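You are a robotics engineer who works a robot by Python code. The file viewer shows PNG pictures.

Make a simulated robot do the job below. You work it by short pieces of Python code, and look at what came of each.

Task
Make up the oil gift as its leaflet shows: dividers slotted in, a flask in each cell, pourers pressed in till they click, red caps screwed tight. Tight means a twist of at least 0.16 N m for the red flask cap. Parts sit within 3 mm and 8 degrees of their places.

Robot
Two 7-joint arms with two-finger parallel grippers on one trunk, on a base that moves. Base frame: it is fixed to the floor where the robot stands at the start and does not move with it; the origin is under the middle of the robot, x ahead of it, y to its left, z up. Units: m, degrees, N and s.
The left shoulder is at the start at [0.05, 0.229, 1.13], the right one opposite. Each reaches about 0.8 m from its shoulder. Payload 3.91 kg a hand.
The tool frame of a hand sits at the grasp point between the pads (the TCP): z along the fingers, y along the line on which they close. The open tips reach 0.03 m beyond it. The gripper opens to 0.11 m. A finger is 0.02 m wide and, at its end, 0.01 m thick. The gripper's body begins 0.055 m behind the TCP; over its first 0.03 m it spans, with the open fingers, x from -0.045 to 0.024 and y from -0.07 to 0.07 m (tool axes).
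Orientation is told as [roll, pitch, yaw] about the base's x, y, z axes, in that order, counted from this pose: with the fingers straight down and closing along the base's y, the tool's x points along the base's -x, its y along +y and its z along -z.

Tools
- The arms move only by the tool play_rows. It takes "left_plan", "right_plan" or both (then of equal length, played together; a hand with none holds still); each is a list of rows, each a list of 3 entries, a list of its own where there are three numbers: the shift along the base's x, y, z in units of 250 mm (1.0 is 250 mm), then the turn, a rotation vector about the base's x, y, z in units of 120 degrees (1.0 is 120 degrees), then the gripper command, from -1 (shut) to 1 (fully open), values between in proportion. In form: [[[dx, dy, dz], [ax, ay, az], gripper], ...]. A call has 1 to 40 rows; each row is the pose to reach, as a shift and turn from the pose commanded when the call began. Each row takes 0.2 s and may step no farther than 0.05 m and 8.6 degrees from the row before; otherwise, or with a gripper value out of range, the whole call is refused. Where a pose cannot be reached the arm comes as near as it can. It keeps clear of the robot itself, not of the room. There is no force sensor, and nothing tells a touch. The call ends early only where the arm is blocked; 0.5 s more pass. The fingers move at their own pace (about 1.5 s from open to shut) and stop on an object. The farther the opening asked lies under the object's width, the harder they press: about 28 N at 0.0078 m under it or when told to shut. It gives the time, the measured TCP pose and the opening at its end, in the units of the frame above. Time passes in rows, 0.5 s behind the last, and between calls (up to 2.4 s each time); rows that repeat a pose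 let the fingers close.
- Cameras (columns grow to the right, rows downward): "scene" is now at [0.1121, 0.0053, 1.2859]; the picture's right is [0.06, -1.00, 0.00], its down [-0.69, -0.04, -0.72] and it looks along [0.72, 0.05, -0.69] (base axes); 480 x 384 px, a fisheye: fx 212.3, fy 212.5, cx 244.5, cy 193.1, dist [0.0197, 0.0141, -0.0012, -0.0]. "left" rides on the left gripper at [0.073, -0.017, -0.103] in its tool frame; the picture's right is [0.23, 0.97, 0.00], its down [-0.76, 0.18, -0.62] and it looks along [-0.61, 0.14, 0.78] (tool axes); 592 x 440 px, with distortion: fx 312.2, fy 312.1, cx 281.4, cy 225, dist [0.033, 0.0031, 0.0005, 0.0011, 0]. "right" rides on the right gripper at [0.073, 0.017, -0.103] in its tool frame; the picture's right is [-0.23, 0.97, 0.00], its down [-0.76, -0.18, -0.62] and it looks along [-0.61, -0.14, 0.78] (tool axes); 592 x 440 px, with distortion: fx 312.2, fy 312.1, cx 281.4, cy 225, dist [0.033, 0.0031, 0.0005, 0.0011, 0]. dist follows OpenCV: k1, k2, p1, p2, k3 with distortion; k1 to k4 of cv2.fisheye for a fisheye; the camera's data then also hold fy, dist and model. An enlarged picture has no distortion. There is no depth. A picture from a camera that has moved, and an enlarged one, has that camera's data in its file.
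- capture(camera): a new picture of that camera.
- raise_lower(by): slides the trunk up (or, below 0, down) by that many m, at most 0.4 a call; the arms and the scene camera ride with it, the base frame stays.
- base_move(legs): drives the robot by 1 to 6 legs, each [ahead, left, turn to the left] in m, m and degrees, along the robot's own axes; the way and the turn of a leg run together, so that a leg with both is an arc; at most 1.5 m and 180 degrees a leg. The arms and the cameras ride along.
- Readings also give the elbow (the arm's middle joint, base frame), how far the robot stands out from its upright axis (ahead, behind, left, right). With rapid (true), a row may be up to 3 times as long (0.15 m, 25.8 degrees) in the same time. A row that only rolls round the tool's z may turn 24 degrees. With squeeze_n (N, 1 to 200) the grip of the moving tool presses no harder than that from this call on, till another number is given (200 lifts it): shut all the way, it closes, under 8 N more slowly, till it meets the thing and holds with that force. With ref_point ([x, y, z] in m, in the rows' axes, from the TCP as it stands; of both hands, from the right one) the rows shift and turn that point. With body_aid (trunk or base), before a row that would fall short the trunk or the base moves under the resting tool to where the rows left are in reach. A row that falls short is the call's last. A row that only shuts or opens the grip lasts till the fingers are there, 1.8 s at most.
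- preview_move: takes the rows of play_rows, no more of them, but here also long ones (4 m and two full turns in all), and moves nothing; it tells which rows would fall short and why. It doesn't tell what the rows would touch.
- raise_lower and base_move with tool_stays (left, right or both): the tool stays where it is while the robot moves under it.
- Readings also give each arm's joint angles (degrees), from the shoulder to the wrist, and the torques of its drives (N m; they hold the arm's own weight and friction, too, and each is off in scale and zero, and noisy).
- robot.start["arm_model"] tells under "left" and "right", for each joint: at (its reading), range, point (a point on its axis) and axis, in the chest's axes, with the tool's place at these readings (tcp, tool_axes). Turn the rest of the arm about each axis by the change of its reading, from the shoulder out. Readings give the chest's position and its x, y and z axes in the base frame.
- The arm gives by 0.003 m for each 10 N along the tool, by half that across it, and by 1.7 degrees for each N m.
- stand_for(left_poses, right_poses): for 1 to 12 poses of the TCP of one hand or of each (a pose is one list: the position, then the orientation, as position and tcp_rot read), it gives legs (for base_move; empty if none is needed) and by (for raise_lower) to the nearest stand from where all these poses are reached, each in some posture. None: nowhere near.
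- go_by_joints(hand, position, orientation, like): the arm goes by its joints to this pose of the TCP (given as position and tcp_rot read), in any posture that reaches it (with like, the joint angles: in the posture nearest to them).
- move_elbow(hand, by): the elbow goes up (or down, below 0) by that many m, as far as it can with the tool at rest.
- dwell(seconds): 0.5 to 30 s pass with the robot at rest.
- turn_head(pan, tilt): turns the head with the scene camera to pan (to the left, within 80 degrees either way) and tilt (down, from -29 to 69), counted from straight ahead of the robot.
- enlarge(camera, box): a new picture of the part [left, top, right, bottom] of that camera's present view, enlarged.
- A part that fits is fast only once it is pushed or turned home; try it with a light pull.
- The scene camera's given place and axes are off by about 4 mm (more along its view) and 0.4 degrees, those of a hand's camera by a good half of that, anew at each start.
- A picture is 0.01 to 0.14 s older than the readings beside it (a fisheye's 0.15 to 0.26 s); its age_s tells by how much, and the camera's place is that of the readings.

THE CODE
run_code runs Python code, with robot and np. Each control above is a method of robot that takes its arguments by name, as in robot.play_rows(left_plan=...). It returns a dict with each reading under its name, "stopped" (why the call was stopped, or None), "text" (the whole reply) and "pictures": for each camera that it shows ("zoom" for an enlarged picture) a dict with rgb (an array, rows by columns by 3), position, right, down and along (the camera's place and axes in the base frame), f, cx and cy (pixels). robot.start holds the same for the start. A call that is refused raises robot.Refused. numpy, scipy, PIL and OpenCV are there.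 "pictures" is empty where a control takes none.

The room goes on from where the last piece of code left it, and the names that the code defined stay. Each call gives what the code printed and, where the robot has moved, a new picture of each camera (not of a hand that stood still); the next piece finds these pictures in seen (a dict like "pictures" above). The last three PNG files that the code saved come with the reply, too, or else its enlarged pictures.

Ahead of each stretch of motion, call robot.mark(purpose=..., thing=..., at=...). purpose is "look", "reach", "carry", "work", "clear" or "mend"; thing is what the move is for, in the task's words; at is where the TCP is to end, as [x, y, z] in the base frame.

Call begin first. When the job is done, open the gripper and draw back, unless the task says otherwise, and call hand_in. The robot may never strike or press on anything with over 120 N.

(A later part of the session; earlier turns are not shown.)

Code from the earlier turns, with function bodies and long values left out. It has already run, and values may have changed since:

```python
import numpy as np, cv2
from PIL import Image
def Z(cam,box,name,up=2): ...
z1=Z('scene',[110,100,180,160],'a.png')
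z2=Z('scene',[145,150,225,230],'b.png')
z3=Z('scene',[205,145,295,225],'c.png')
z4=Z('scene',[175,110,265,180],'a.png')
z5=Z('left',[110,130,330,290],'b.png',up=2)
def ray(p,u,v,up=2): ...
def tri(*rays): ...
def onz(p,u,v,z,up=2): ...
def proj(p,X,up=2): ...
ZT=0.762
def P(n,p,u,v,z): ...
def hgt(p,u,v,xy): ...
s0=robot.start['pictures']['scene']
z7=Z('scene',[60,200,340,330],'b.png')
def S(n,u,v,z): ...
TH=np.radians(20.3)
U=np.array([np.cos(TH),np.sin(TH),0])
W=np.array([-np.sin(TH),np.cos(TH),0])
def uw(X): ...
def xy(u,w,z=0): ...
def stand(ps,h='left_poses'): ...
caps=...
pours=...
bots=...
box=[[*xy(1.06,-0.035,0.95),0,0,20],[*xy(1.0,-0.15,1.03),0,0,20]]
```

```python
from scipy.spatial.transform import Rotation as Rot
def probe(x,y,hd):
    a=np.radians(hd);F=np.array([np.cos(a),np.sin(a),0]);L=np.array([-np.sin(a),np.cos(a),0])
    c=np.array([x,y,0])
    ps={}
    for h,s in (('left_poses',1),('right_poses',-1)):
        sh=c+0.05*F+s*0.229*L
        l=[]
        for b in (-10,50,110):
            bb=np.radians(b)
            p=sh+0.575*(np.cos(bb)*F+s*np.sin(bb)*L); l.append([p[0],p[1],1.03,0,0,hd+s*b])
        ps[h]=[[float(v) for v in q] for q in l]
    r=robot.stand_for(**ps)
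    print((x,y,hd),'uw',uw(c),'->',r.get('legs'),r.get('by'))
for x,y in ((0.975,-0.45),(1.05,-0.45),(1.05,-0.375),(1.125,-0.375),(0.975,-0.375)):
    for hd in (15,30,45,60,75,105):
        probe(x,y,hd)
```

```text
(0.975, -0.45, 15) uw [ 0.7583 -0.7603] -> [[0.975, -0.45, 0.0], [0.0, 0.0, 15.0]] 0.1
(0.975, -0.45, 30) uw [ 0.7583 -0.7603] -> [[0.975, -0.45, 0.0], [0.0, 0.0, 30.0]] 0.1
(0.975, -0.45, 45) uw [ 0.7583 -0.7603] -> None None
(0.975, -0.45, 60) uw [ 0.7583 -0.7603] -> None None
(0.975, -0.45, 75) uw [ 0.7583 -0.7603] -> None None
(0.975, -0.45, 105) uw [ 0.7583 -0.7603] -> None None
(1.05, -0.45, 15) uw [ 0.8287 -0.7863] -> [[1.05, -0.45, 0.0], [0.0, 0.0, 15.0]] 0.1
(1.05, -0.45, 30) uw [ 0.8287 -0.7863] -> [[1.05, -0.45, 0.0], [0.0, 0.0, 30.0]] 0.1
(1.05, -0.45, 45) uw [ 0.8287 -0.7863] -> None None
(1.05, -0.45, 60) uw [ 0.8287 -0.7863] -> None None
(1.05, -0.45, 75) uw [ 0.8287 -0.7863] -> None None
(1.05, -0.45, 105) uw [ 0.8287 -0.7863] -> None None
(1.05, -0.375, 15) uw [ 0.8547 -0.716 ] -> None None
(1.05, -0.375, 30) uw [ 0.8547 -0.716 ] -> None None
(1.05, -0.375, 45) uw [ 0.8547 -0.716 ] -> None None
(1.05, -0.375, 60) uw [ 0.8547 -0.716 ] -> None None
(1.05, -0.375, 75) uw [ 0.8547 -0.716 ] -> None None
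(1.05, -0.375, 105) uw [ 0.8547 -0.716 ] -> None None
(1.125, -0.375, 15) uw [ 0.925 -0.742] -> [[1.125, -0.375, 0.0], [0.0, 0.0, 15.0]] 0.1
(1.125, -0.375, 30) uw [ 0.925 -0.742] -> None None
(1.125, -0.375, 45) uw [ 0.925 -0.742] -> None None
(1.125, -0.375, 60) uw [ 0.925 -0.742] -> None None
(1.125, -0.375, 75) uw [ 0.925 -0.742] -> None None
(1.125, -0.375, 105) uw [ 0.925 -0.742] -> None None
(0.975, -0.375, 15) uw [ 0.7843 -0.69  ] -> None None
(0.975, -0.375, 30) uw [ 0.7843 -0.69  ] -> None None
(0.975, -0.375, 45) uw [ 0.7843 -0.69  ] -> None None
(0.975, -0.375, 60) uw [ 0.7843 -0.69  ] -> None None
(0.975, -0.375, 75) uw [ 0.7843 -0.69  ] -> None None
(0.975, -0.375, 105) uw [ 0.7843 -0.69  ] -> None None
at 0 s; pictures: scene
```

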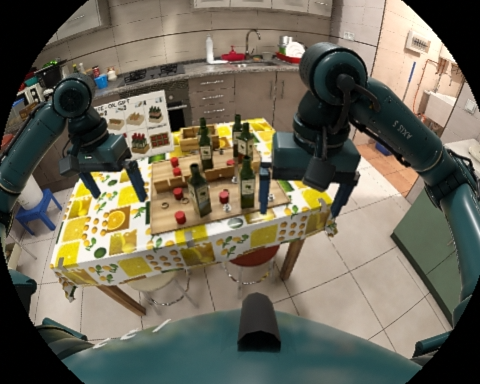

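```python
R0=np.diag([-1.,1,-1])
def Rm(rpy): return Rot.from_euler('xyz',rpy,degrees=True).as_matrix()@R0
def rpy(R): return Rot.from_matrix(R@R0.T).as_euler('xyz',degrees=True)
AM=robot.start['arm_model']
def fk(q,hand='left',r=None):
    m=AM[hand]; R=np.eye(3); t=np.zeros(3); pts=[]
    for i in range(7):
        p=np.array(m['point'][i]);a=np.array(m['axis'][i]);a=a/np.linalg.norm(a)
        pts.append(R@p+t)
        Ri=Rot.from_rotvec(a*np.radians(q[i]-m['at'][i])).as_matrix()
        t=R@(p-Ri@p)+t; R=R@Ri
    P_=R@np.array(m['tcp'])+t; Rt=R@np.array(m['tool_axes']).T
    if r is not None:
        C=np.array(r['chest axes']).T; c=np.array(r['chest position'])
        return C@P_+c, C@Rt, [C@p+c for p in pts]
    return P_,Rt,pts
ST=dict(r=robot.start)
CMD=dict(p=np.array(robot.start['left_position']),R=Rm(robot.start['left_tcp_rot']),g=1.0)
def G(opening): return float(np.clip(opening/0.055-1,-1,1))
def mkrows(poses):
    rows=[]
    for p,R,g in poses:
        rv=Rot.from_matrix(R@CMD['R'].T).as_rotvec(degrees=True)
        rows.append([[float(v) for v in (p-CMD['p'])/0.25],[float(v) for v in rv/120],float(g)])
    return rows
def path(wps,v=0.04,wv=7.5,blend=0.03,start=None,ease=2.0):
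    """wps: list of (p,R,g[,speed]); smooth, eased path from the commanded pose"""
    s=start or (CMD['p'],CMD['R'],CMD['g'])
    pts=[s]+[w[:3] for w in wps]
    dense=[]; dt=[]
    for i in range(len(pts)-1):
        (p0,Ra,g0),(p1,Rb,g1)=pts[i],pts[i+1]
        vv=wps[i][3] if len(wps[i])>3 else v
        rv=Rot.from_matrix(Rb@Ra.T).as_rotvec()
        T=max(np.linalg.norm(p1-p0)/vv,np.degrees(np.linalg.norm(rv))/wv,1e-3)
        n=max(1,int(np.ceil(T*20)))
        for k in range(1,n+1):
            f=k/n; dense.append((p0+f*(p1-p0),Rot.from_rotvec(rv*f).as_matrix()@Ra,g0+f*(g1-g0))); dt.append(T/n)
    dense=[s]+dense; tt=np.concatenate([[0],np.cumsum(dt)]); T=tt[-1]
    e=min(ease,T); N=int(np.ceil(T+e)); out=[]
    for k in range(1,N+1):
        x=k/N*(T+e)
        if x<e: y=x*x/(2*e)
        elif x>T: y=T-(T+e-x)**2/(2*e)
        else: y=x-e/2
        j=int(np.clip(np.searchsorted(tt,y),1,len(tt)-1)); f=np.clip((y-tt[j-1])/(tt[j]-tt[j-1]),0,1)
        a,b=dense[j-1],dense[j]
        rv=Rot.from_matrix(b[1]@a[1].T).as_rotvec()
        out.append((a[0]+f*(b[0]-a[0]),Rot.from_rotvec(rv*f).as_matrix()@a[1],a[2]+f*(b[2]-a[2])))
    out[-1]=pts[-1]
    return out
def show(r):
    p=np.array(r['left_position'])
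    print('t',r['time'],'stop',r['stopped'],'| p',p,'uw',uw(p),'rot',r['left_tcp_rot'],'open',r['left_opening'])
    print('   err mm',((p-CMD['p'])*1000).round(1),'q',r['left_joint angles'],'tau',r['left_joint torques'],'elbow',r['left_elbow'],'chest z',r['chest position'][2])
def play(poses,quiet=False,**kw):
    r=None
    for i in range(0,len(poses),40):
        ch=poses[i:i+40]
        r=robot.play_rows(left_plan=mkrows(ch),**kw); ST['r']=r
        CMD.update(p=np.array(ch[-1][0]),R=ch[-1][1],g=ch[-1][2])
        if r['stopped']:
            print('STOPPED',r['text']); CMD.update(p=np.array(r['left_position']),R=Rm(r['left_tcp_rot'])); break
    if not quiet: show(r)
    return r
def prev(poses):
    for i in range(0,1):
        if len(poses)>40: poses=poses[1::2]+[poses[-1]]
        r=robot.preview_move(left_plan=mkrows(poses[:40])); print(r['text'])
    return r
print(fk(robot.start['left_joint angles'],'left',robot.start)[0])
S('left thing',100,780,0)
ps=path([(np.array([0.16,0.62,1.07]),Rm([0,0,75]),1.0)])
print(len(ps)); r=prev(ps); print(r.keys())
```

```text
[0.3689 0.2769 1.0402]
left thing [0.4696 1.9142 0.    ]
13
every row is in reach
dict_keys(['stopped', 'text', 'every row is in reach', 'pictures'])
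at 0 s; pictures: scene
```

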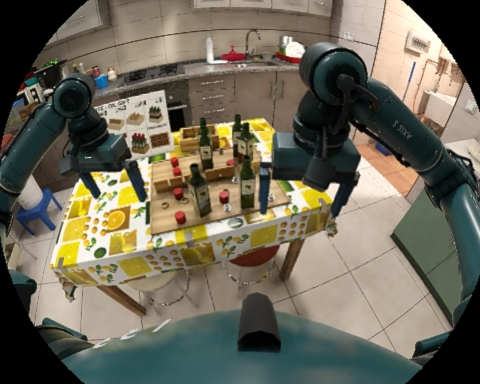

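```python
g1=Z('scene',[250,90,370,225],'a.png')
g2=Z('scene',[55,105,155,210],'b.png')
```

```text
2.96 times; it has an f, cx and cy of its own (480, 480, 3)
2.70 times; it has an f, cx and cy of its own (480, 480, 3)
at 0 s; pictures: a.png, b.png
```

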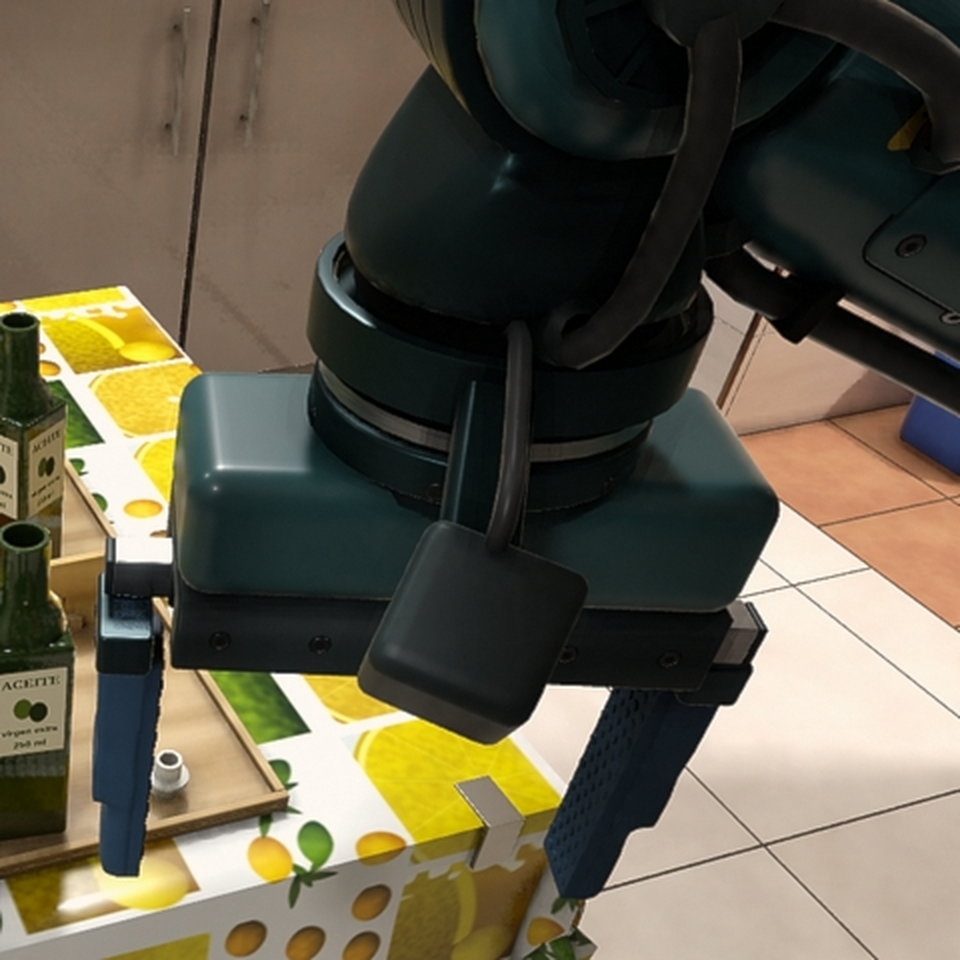

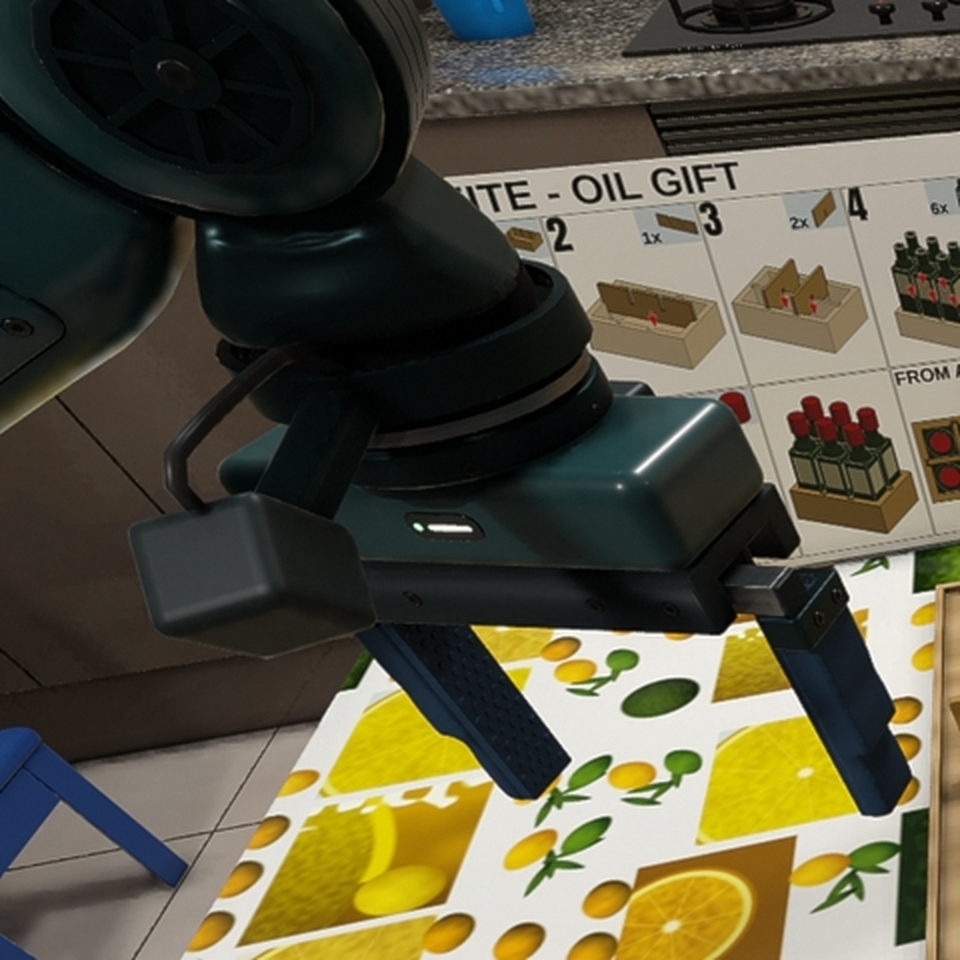

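```python
pr=np.array(robot.start['right_position']);Rr=Rm(robot.start['right_tcp_rot'])
def toolpt(p,u,v,xt,pr,Rr):
    o,d=ray(p,u,v); o=Rr.T@(o-pr); d=Rr.T@d; return o+d*(xt-o[0])/d[0]
for n,(u,v,xt) in dict(railBL=(172,666,.024),railBR=(702,690,.024),housTL=(180,490,.024),housTR=(778,510,.024),tipL_in=(139,877,.01),tipL_out=(103,875,.01),stepL=(93,800,.01),fingTopL=(97,672,.01),fingTopLin=(153,672,.01),tipR_in=(563,898,.01),tipR_out=(598,897,.01),stepR=(655,826,.01),camL=(360,690,.075),camB=(490,745,.07),camR=(588,590,.085)).items():
    print(n,toolpt(g1,u,v,xt,pr,Rr))
robot.mark(purpose='reach',thing='long divider',at=[0.16,0.62,1.07])
r=play(ps)
print(r['text'])
z8=Z('scene',[75,88,180,185],'a.png')
```

```text
railBL [ 0.024   0.0564 -0.0543]
railBR [ 0.024  -0.0554 -0.0536]
housTL [ 0.024   0.0589 -0.0982]
housTR [ 0.024  -0.0525 -0.0983]
tipL_in [0.01   0.0571 0.0325]
tipL_out [0.01   0.0669 0.0324]
stepL [0.01   0.071  0.0031]
fingTopL [ 0.01    0.072  -0.0398]
fingTopLin [ 0.01    0.0591 -0.0405]
tipR_in [ 0.01   -0.056   0.0329]
tipR_out [ 0.01   -0.0649  0.0318]
stepR [ 0.01   -0.0698  0.0034]
camL [ 0.075   0.031  -0.0938]
camB [ 0.07    0.0049 -0.078 ]
camR [ 0.085   0.0061 -0.1227]
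t 3.0 stop None | p [0.1596 0.6216 1.0686] uw [0.3653 0.5276] rot [-0.1, 0.1, 75.1] open 0.1097
   err mm [-0.4  1.6 -1.4] q [67.8, 126.6, -60.1, 98.6, 105.0, -99.3, 51.8] tau [-2.92, 5.07, 5.63, -0.73, -0.01, -0.11, -0.07] elbow [-0.1041, 0.4886, 1.2048] chest z 1.1313
time: 3.0
left_position: [0.1596, 0.6216, 1.0686]
left_tcp_rot: [-0.1, 0.1, 75.1]
left_opening: 0.1097
left_joint angles: [67.8, 126.6, -60.1, 98.6, 105.0, -99.3, 51.8]
left_joint torques: [-2.92, 5.07, 5.63, -0.73, -0.01, -0.11, -0.07]
left_elbow: [-0.1041, 0.4886, 1.2048]
right_position: [0.3446, -0.073, 1.0561]
right_tcp_rot: [0.0, 0.0, 0.1]
right_opening: 0.11
right_joint angles: [85.1, 25.0, -62.0, 117.0, -81.8, 115.1, -87.2]
right_joint torques: [12.25, -0.58, 5.45, -0.6, 0.0, 0.08, -0.11]
right_elbow: [0.3385, -0.3461, 1.1142]
left joints allow a turn about the tool's z of: [220.0, -140.0]
trunk travel left (down, up): [-0.35, 0.153]
robot x, y, heading: [0.0005, 0.0024, 0.0]
stands out: [0.4, 0.295, 0.67, 0.411]
chest position: [0.0007, 0.0001, 1.1313]
chest axes: [[1.0, 0.0, 0.0], [0.0, 1.0, -0.0001], [0.0, 0.0001, 1.0]]
head pan, tilt: [3.7, 44.0]
2.85 times; it has an f, cx and cy of its own (480, 480, 3)
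at 3 s; pictures: scene, left, a.png
```

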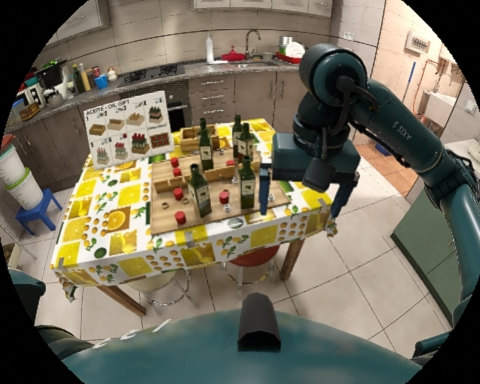

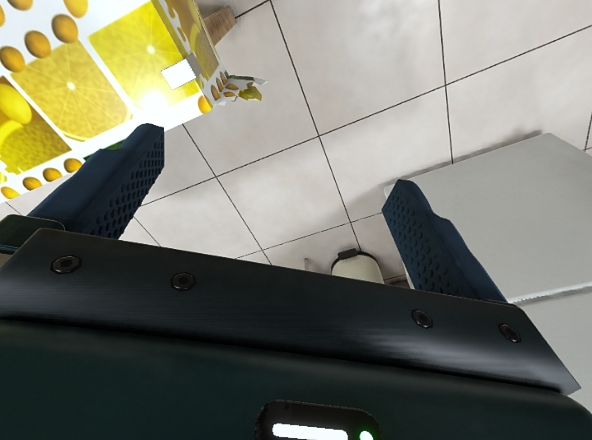

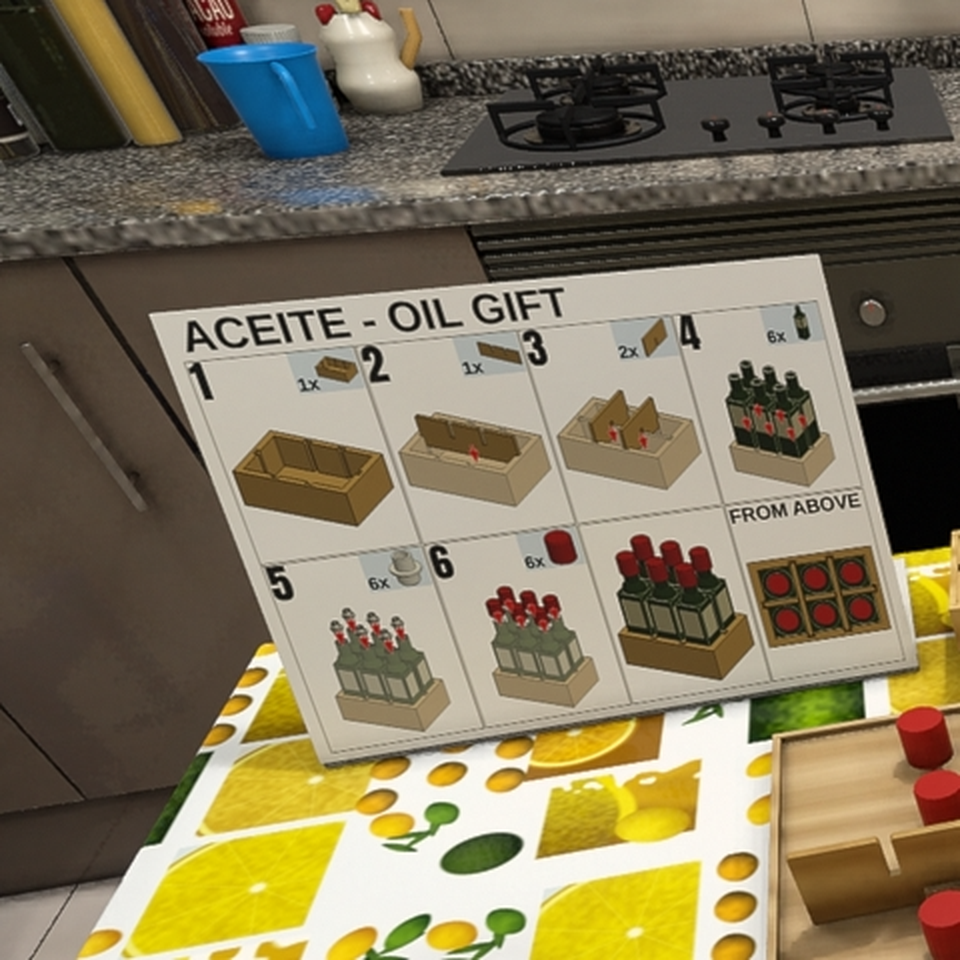

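```python
z9=Z('scene',[88,130,135,172],'a.png')
z10=Z('scene',[178,118,232,160],'b.png')
z11=Z('scene',[84,105,140,140],'c.png')
for n,(u,v) in dict(BL=(325,765),BR=(917,666)).items(): print(n,uw(onz(z8,u,v,0.752)))
```

```text
6.35 times; it has an f, cx and cy of its own (480, 480, 3)
8.15 times; it has an f, cx and cy of its own (480, 480, 3)
5.10 times; it has an f, cx and cy of its own (480, 480, 3)
BL [1.0052 0.4726]
BR [1.0182 0.0511]
at 3 s; pictures: a.png, b.png, c.png
```

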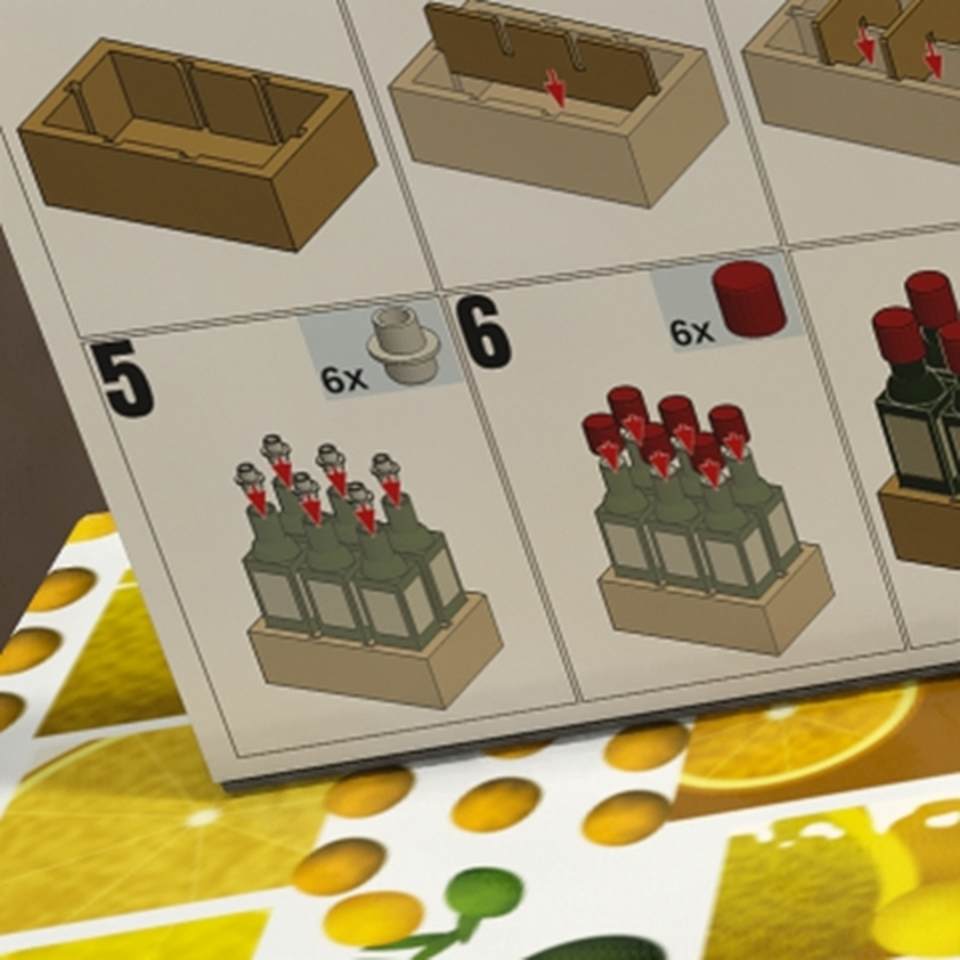

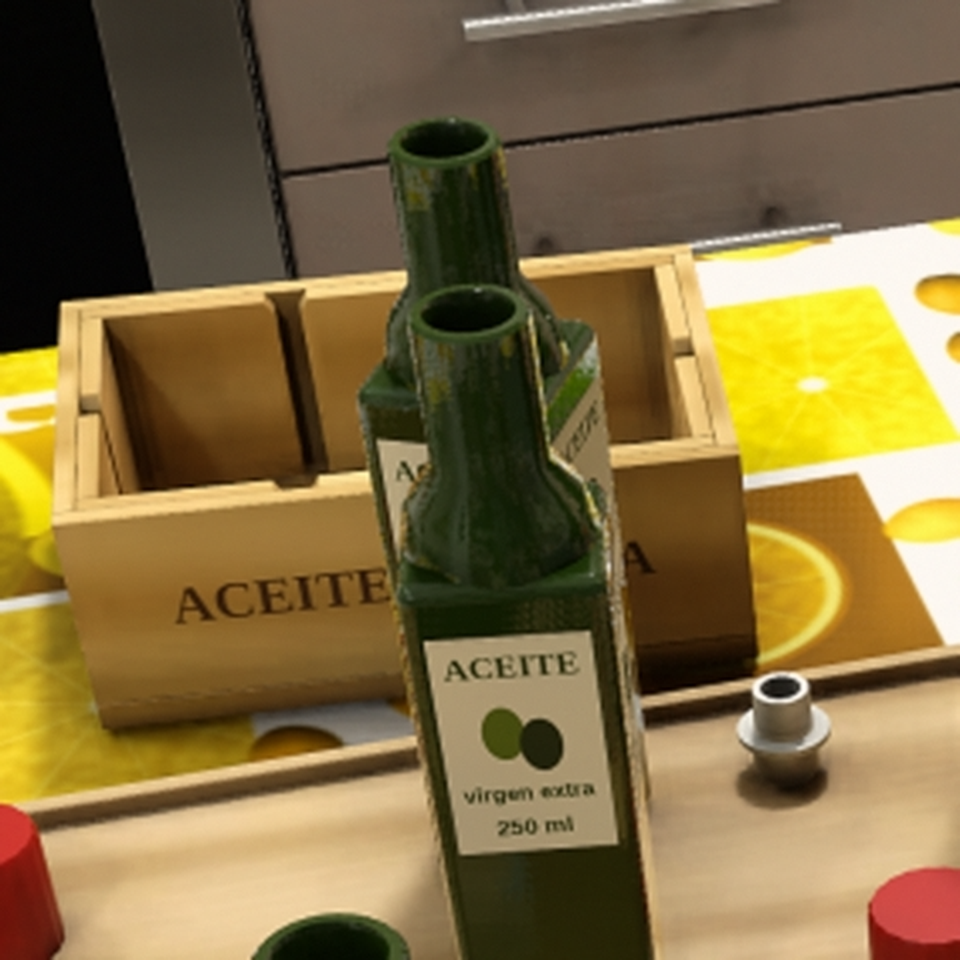

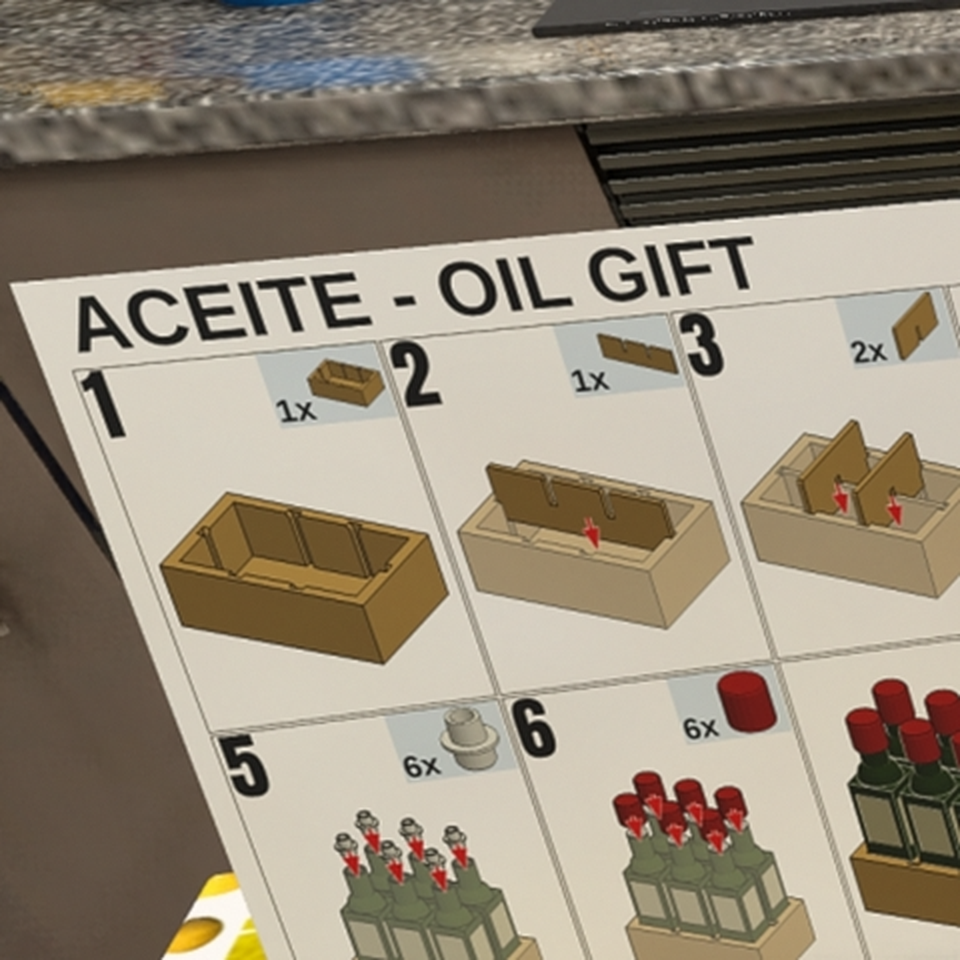

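```python
def basepose(r): return np.array(r['robot x, y, heading'],float)
def leg_to(r,x,y,hd):
    b=basepose(r); phi=np.radians(hd-b[2]); a=np.radians(b[2])+phi/2
    d=np.array([x-b[0],y-b[1]]); s=np.sinc(phi/2/np.pi)
    return [float((np.cos(a)*d[0]+np.sin(a)*d[1])/s),float((-np.sin(a)*d[0]+np.cos(a)*d[1])/s),float(hd-b[2])]
def sync(r):
    ST['r']=r; CMD.update(p=np.array(r['left_position']),R=Rm(r['left_tcp_rot']))
robot.mark(purpose='reach',thing='long divider',at=[0.80,0.17,1.07])
r=robot.turn_head(pan=58,tilt=44)
T=xy(0.12,-0.80)
l=leg_to(ST['r'],T[0],T[1],20.3);print(l)
r=robot.base_move(legs=[l]); sync(r); print(r['text']); print(uw(basepose(r)))
m1=Z('scene',[170,110,330,230],'a.png')
```

```text
[0.2595428823523437, -0.7726419416927005, 20.3]
time: 11.9
left_position: [0.3286, -0.0781, 1.0693]
left_tcp_rot: [-0.1, 0.0, 94.9]
left_opening: 0.1097
left_joint angles: [67.8, 126.6, -60.2, 98.9, 104.9, -99.1, 51.8]
left_joint torques: [-2.37, 4.76, 5.34, -1.15, 0.1, -0.09, -0.1]
left_elbow: [0.1231, -0.2942, 1.2052]
right_position: [0.7378, -0.6689, 1.0565]
right_tcp_rot: [0.0, 0.0, 19.8]
right_opening: 0.11
right_joint angles: [85.1, 25.0, -62.0, 117.0, -81.8, 115.1, -87.2]
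right_joint torques: [12.14, -0.77, 5.42, -0.62, 0.04, 0.16, -0.11]
right_elbow: [0.8217, -0.9279, 1.1138]
trunk travel left (down, up): [-0.351, 0.152]
robot x, y, heading: [0.3899, -0.7153, 20.1]
stands out: [0.4, 0.295, 0.67, 0.41]
chest position: [0.3886, -0.7172, 1.1305]
chest axes: [[0.9409, 0.3388, 0.0002], [-0.3388, 0.9409, -0.0003], [-0.0003, 0.0003, 1.0]]
head pan, tilt: [57.9, 44.0]
[ 0.1175 -0.8061]
2.72 times; it has an f, cx and cy of its own (480, 480, 3)
at 12 s; pictures: scene, right, left, a.png
```

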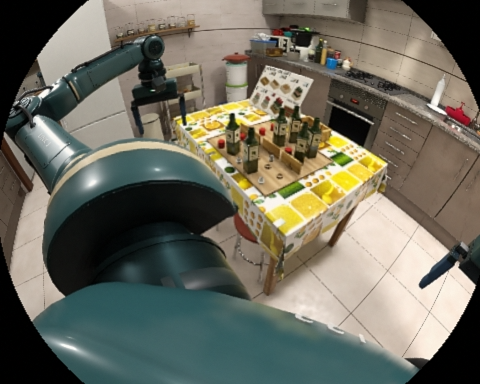

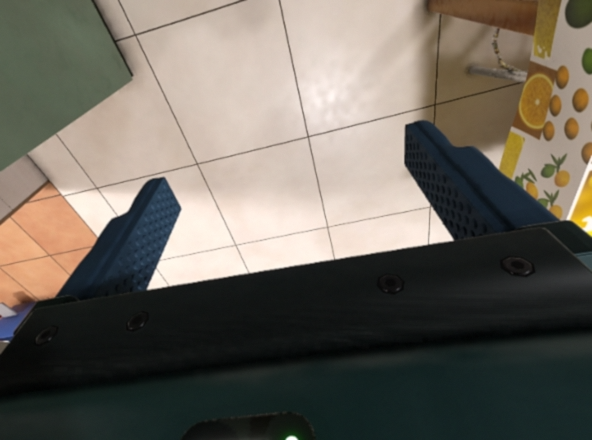

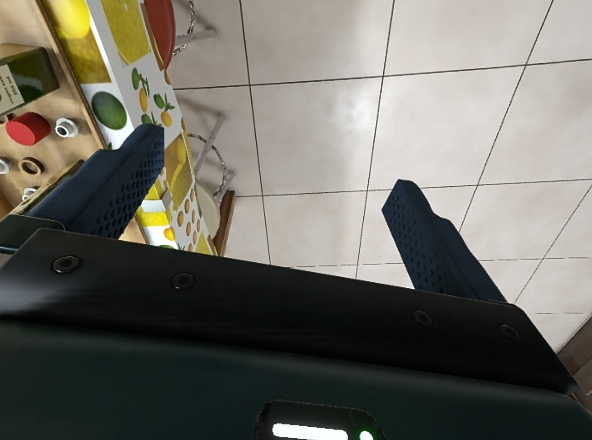

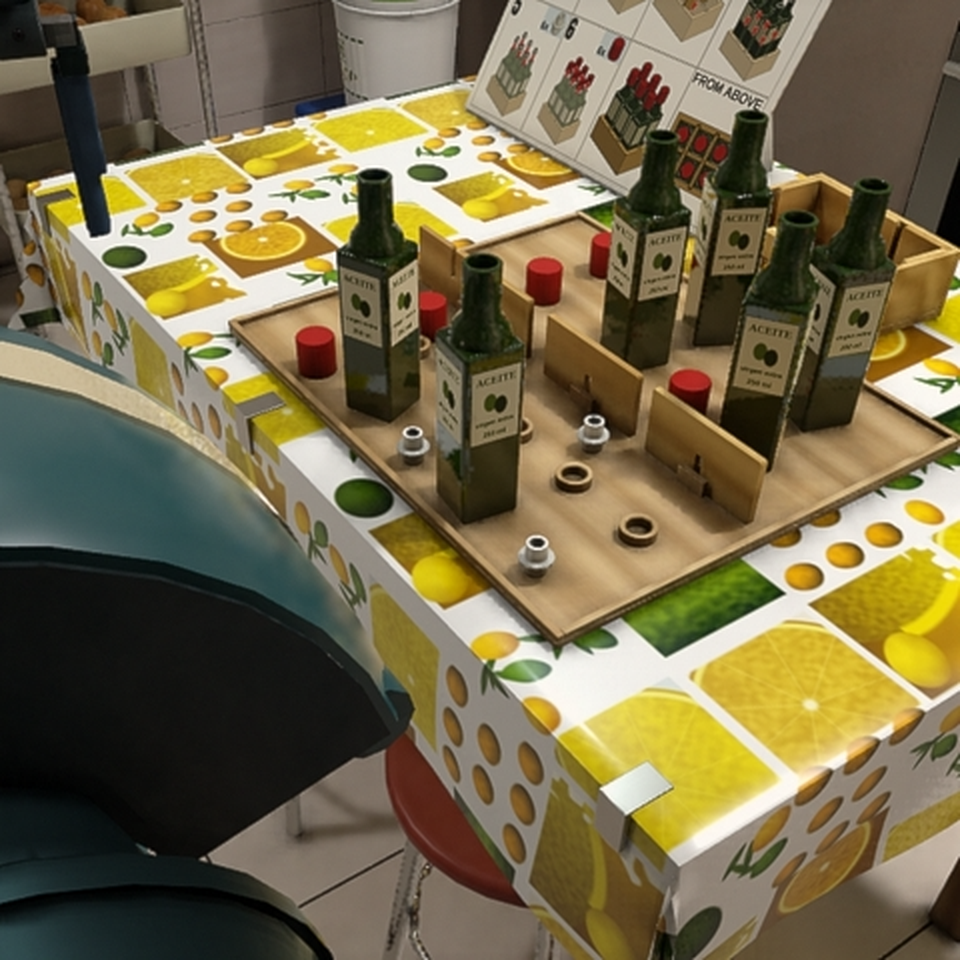

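```python
m2=Z('scene',[208,108,278,178],'a.png')
m3=Z('scene',[262,105,338,181],'b.png')
m4=Z('scene',[238,140,308,210],'c.png')
m5=Z('scene',[245,55,325,135],'d.png')
Image.open('a.png').save('a.png');Image.open('b.png').save('b.png');Image.open('c.png').save('c.png')
```

```text
6.37 times; it has an f, cx and cy of its own (480, 480, 3)
5.44 times; it has an f, cx and cy of its own (480, 480, 3)
6.55 times; it has an f, cx and cy of its own (480, 480, 3)
4.43 times; it has an f, cx and cy of its own (480, 480, 3)
at 12 s; pictures: a.png, b.png, c.png
```

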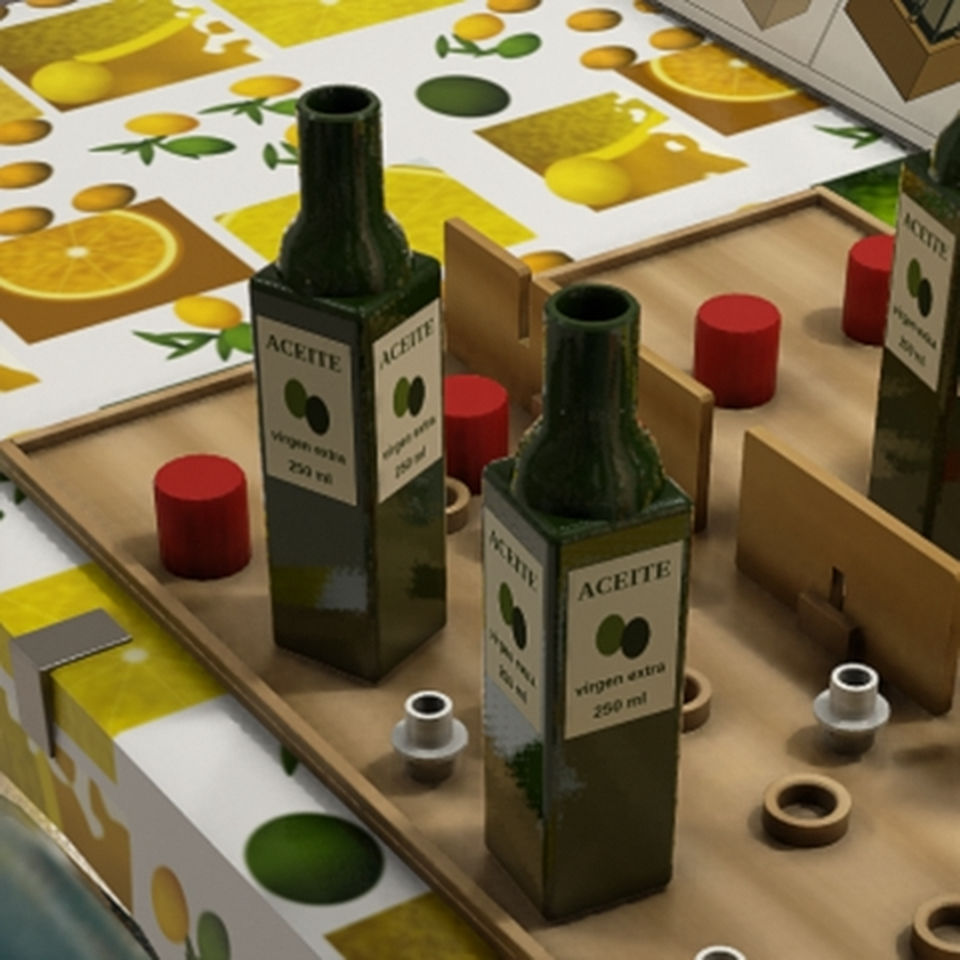

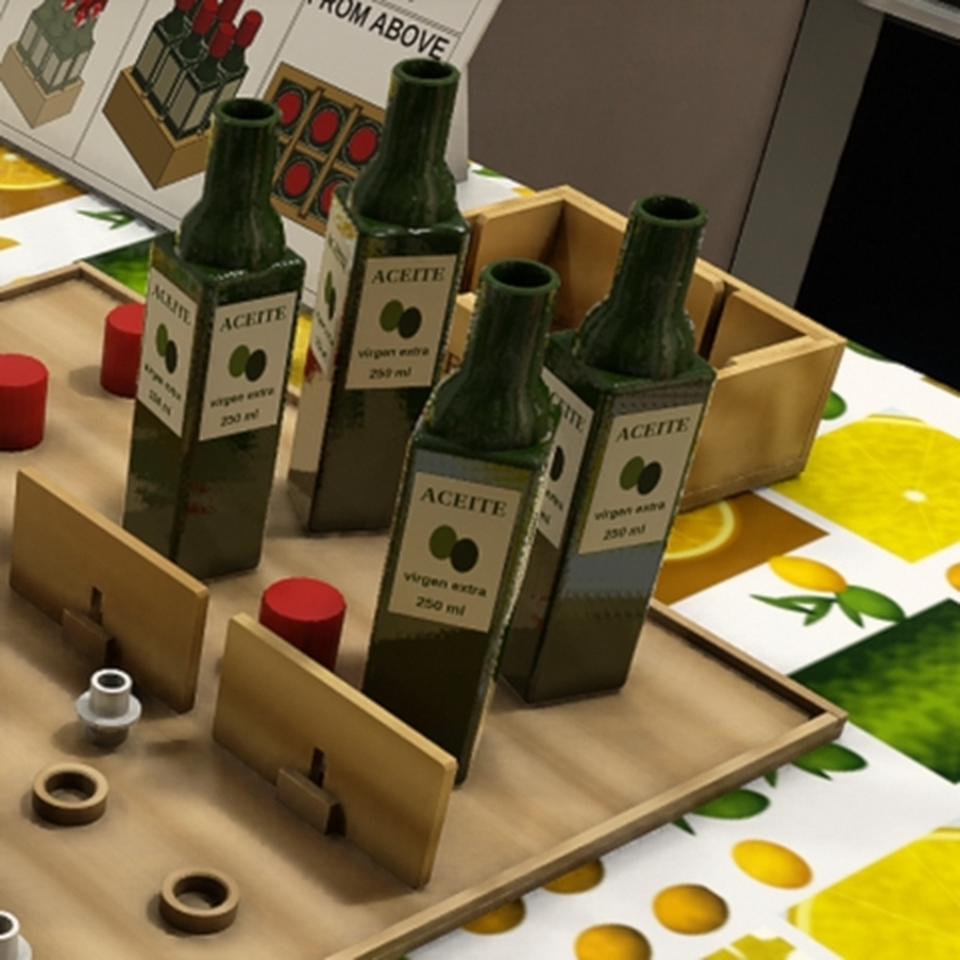

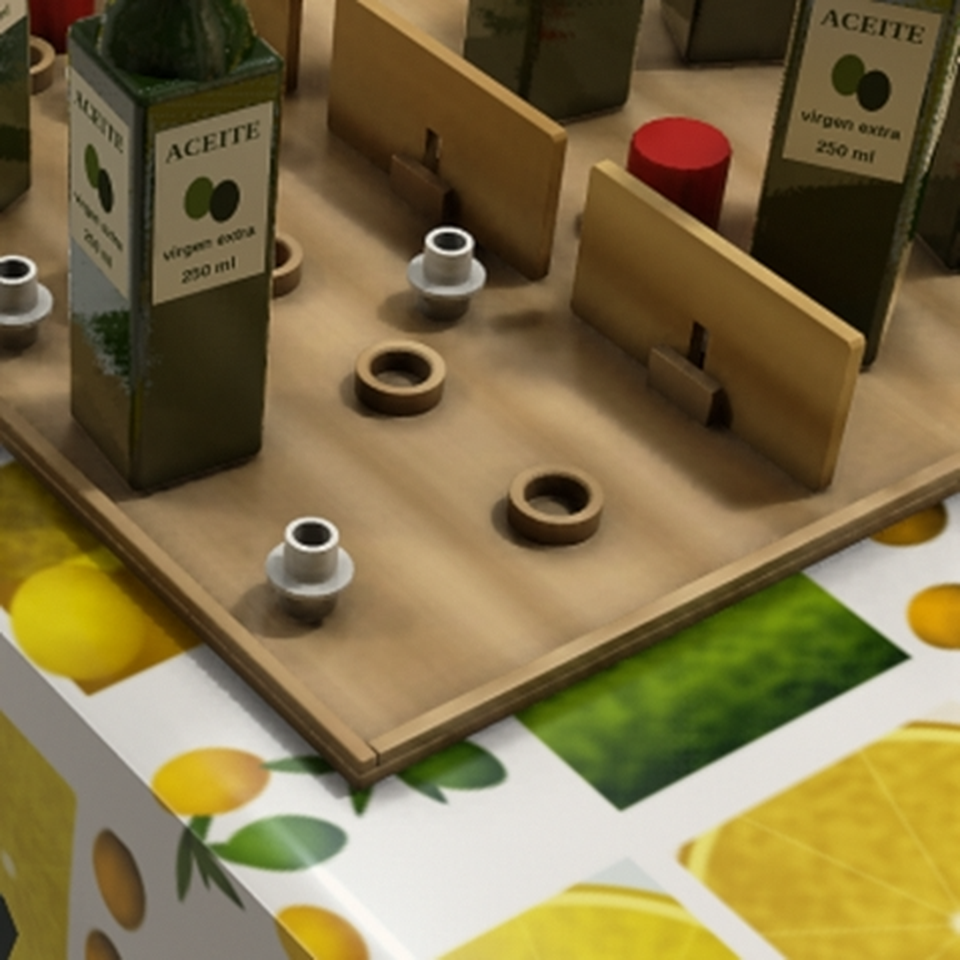

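```python
OBS=dict(
 b1=[(z2,616,213),(m2,338,101)], b2=[(z3,446,199),(m2,592,304)], b3=[(z4,326,322),(m3,247,111)], b4=[(z4,310,218),(m3,426,70)],
 b5=[(z4,678,192),(m3,671,210)], b6=[(z4,762,281),(m3,520,277)],
 cA=[(z2,448,757),(m2,200,478),(z5,609,274)], cC=[(z2,411,259),(m2,738,314)], cF=[(z3,274,246),(m4,680,143)],
 pa=[(z3,701,589),(m4,312,535)], pb=[(z3,239,697),(m2,429,705)], pc=[(z3,328,411),(m4,449,240)],
 LL=[(z2,127,394),(m2,451,220)], S1L=[(z4,349,768),(m2,753,429)], S1R=[(z4,645,714),(m4,560,130)], S2L=[(z4,692,704),(m4,603,163)],
 boxBL=[(z10,60,303),(m3,567,185)], boxBR=[(z10,691,247),(m3,847,340)],
 trayBL=[(z2,98,166),(m2,822,186)], trayFR=[(z3,908,648),(m4,362,768)], r1=[(z2,512,595),(z5,619,495)])
PT={}
for k,o in OBS.items():
    X,res=tri(*[ray(*a) for a in o]); PT[k]=X; print(k,X,uw(X),res)
for n,(p,u,v,z) in dict(LR=(m2,708,392,0.818),S2R=(m4,858,339,0.818),corner=(m1,676,866,0.752),edge=(m1,955,705,0.752)).items(): print(n,uw(onz(p,u,v,z)))
```

```text
b1 [0.5576 0.1698 0.9493] [ 0.5819 -0.0342] [0.1 0.1]
b2 [0.602  0.0294 0.9486] [ 0.5748 -0.1813] [0.5 0.5]
b3 [0.7802 0.1932 0.9497] [ 0.7988 -0.0895] [0.5 0.5]
b4 [0.8614 0.2163 0.95  ] [ 0.8829 -0.096 ] [0.6 0.6]
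b5 [0.8951 0.0815 0.9489] [ 0.8678 -0.2341] [0.9 0.9]
b6 [0.8221 0.0451 0.9485] [ 0.7867 -0.2429] [1.2 1.2]
cA [0.5128 0.2337 0.792 ] [0.562  0.0413] [0.3 0.5 0.5]
cC [0.7328 0.311  0.7929] [0.7952 0.0374] [0.7 0.7]
cF [0.7928 0.104  0.7926] [ 0.7796 -0.1775] [0.9 0.9]
pa [ 0.6241 -0.0539  0.785 ] [ 0.5666 -0.2671] [1.1 1.1]
pb [0.5671 0.0899 0.7852] [ 0.5631 -0.1124] [1. 1.]
pc [0.7051 0.0754 0.7861] [ 0.6875 -0.1739] [0.7 0.7]
LL [0.6305 0.3641 0.8165] [0.7177 0.1227] [0.5 0.5]
S1L [0.7018 0.1868 0.8158] [ 0.723  -0.0683] [1.7 1.7]
S1R [0.7411 0.0833 0.8168] [ 0.724 -0.179] [0.8 0.8]
S2L [0.7499 0.0663 0.815 ] [ 0.7263 -0.198 ] [1.6 1.6]
boxBL [1.0329 0.3853 0.8207] [1.1024 0.003 ] [0.5 0.5]
boxBR [1.0807 0.2088 0.8203] [ 1.086  -0.1791] [0.6 0.6]
trayBL [0.8167 0.4663 0.7666] [0.9277 0.154 ] [0.1 0.1]
trayFR [ 0.6206 -0.1241  0.7635] [ 0.539  -0.3317] [2.7 2.7]
r1 [0.5971 0.243  0.7694] [0.6443 0.0208] [0.1 0.1]
LR [ 0.72   -0.0441]
S2R [ 0.7222 -0.3122]
corner [ 0.4925 -0.5008]
edge [ 0.7168 -0.5038]
at 12 s; pictures: none, as the robot has not moved
```

View /workdir/runs/start0/d.png

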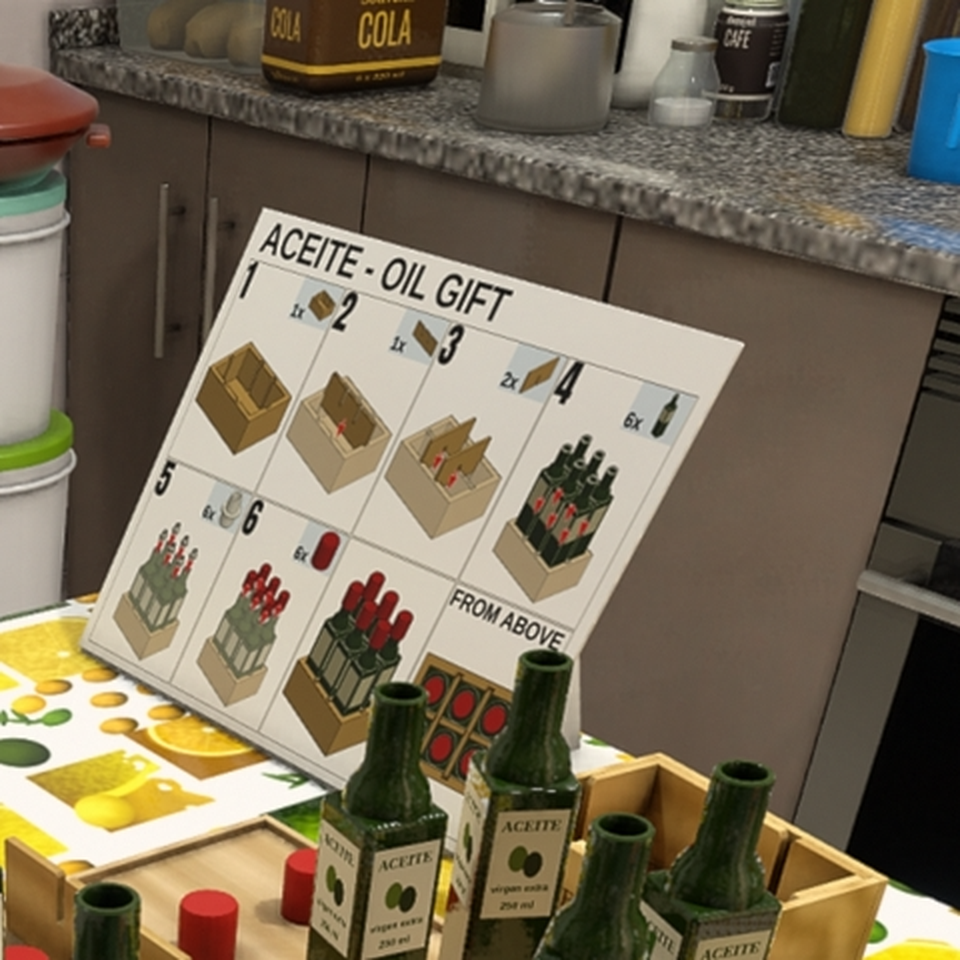

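```python
X,res=tri(ray(z8,819,254),ray(m5,745,343));print('leaflet top',X,uw(X),res); LEAF=X
def ang(p,a,b,z):
    A=onz(p,*a,z);B=onz(p,*b,z);d=B-A; return round(float(np.degrees(np.arctan2(d[1],d[0]))%90),1),round(float(np.linalg.norm(d)),4)
print('b1',ang(m2,(275,642),(375,682),ZT),ang(m2,(375,682),(445,625),ZT),ang(m2,(268,458),(357,506),0.838))
print('b2',ang(m4,(140,492),(260,456),ZT),ang(m4,(153,305),(268,270),0.838),ang(z3,(397,587),(519,571),0.838))
print('b3',ang(m3,(199,441),(277,424),0.838),ang(m3,(215,309),(295,292),0.888),ang(z4,(316,653),(413,648),0.838),ang(z4,(297,522),(398,517),0.888))
print('b4',ang(m3,(344,389),(431,386),0.838),ang(m3,(368,257),(453,254),0.888),ang(m3,(312,533),(388,528),ZT))
print('b5',ang(m3,(578,554),(667,536),0.838),ang(m3,(613,419),(702,403),0.888),ang(m3,(528,707),(620,692),ZT))
print('b6',ang(m3,(388,612),(487,632),0.838),ang(m3,(416,471),(521,490),0.888),ang(z4,(688,578),(761,612),0.838))
robot.mark(purpose='reach',thing='long divider',at=[0.80,0.17,1.07])
l=leg_to(ST['r'],0.975,-0.452,29);print(l)
r=robot.base_move(legs=[l]); sync(r); print(r['text']); print(uw(basepose(r)))
```

```text
leaflet top [1.0647 0.4492 1.0198] [1.1544 0.0519] [0.3 0.3]
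b1 (43.3, 0.043) (44.0, 0.042) (32.9, 0.0423)
b2 (12.9, 0.0404) (15.0, 0.0366) (14.3, 0.0363)
b3 (10.4, 0.0354) (11.6, 0.0358) (8.8, 0.0356) (9.0, 0.0357)
b4 (81.8, 0.036) (82.3, 0.0343) (84.7, 0.0341)
b5 (7.0, 0.0382) (6.4, 0.0368) (2.6, 0.0402)
b6 (56.1, 0.0349) (56.6, 0.0356) (54.0, 0.0365)
[0.6422496697383083, -0.0036077462261100064, 8.899999999999999]
time: 15.5
left_position: [0.8026, 0.1607, 1.0683]
left_tcp_rot: [0.0, 0.0, 103.8]
left_opening: 0.1097
left_joint angles: [67.8, 126.6, -60.2, 98.9, 104.9, -99.2, 51.8]
left_joint torques: [-1.97, 5.11, 5.3, -0.86, 0.1, 0.0, -0.08]
left_elbow: [0.6389, -0.0812, 1.2033]
right_position: [1.2997, -0.3586, 1.0561]
right_tcp_rot: [0.1, 0.0, 29.0]
right_opening: 0.11
right_joint angles: [85.1, 25.0, -62.0, 117.0, -81.8, 115.1, -87.2]
right_joint torques: [12.52, -0.61, 5.49, -0.2, -0.05, 0.05, -0.1]
right_elbow: [1.4252, -0.5983, 1.1162]
trunk travel left (down, up): [-0.351, 0.152]
robot x, y, heading: [0.9668, -0.4608, 28.8]
stands out: [0.4, 0.295, 0.67, 0.411]
chest position: [0.9639, -0.4603, 1.1318]
chest axes: [[0.8756, 0.483, 0.0003], [-0.483, 0.8756, 0.0], [-0.0002, -0.0001, 1.0]]
head pan, tilt: [57.9, 44.0]
[ 0.7469 -0.7676]
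at 15 s; pictures: scene, right, left
```

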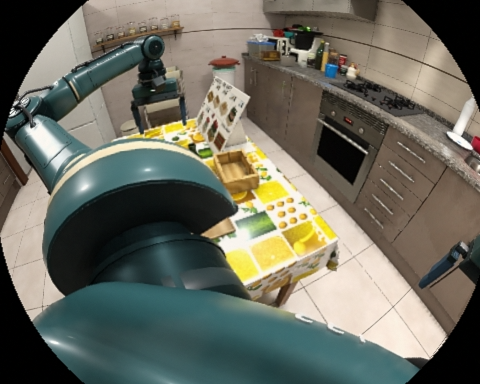

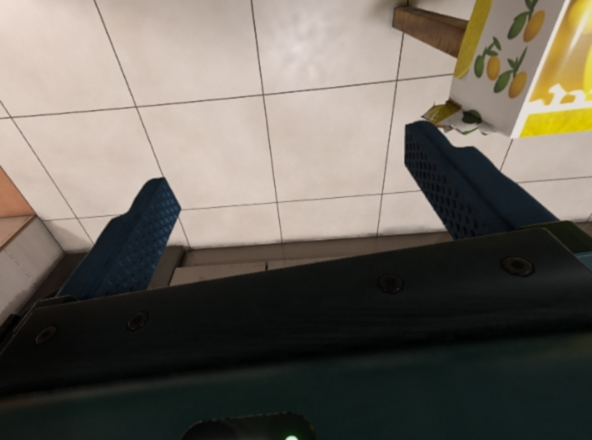

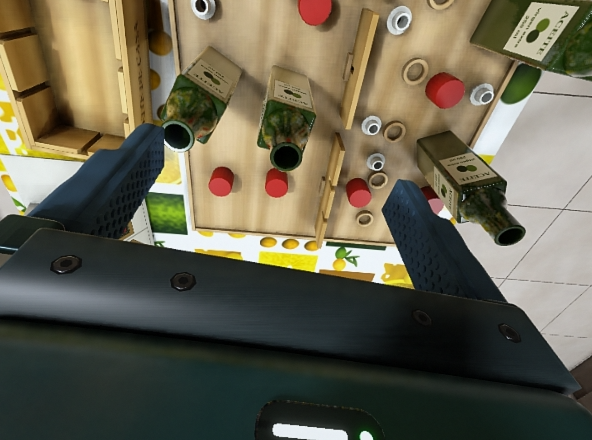

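```python
h0=seen['left']; 
n1=Z('scene',[205,140,269,204],'a.png')
n2=Z('left',[200,100,420,265],'b.png')
n3=Z('left',[0,0,220,165],'c.png')
n4=Z('left',[290,0,530,180],'d.png')
```

```text
7.28 times; it has an f, cx and cy of its own (480, 480, 3)
2.70 times; it has an f, cx and cy of its own (444, 592, 3)
2.73 times; it has an f, cx and cy of its own (444, 592, 3)
2.50 times; it has an f, cx and cy of its own (444, 592, 3)
at 15 s; pictures: b.png, c.png, d.png
```

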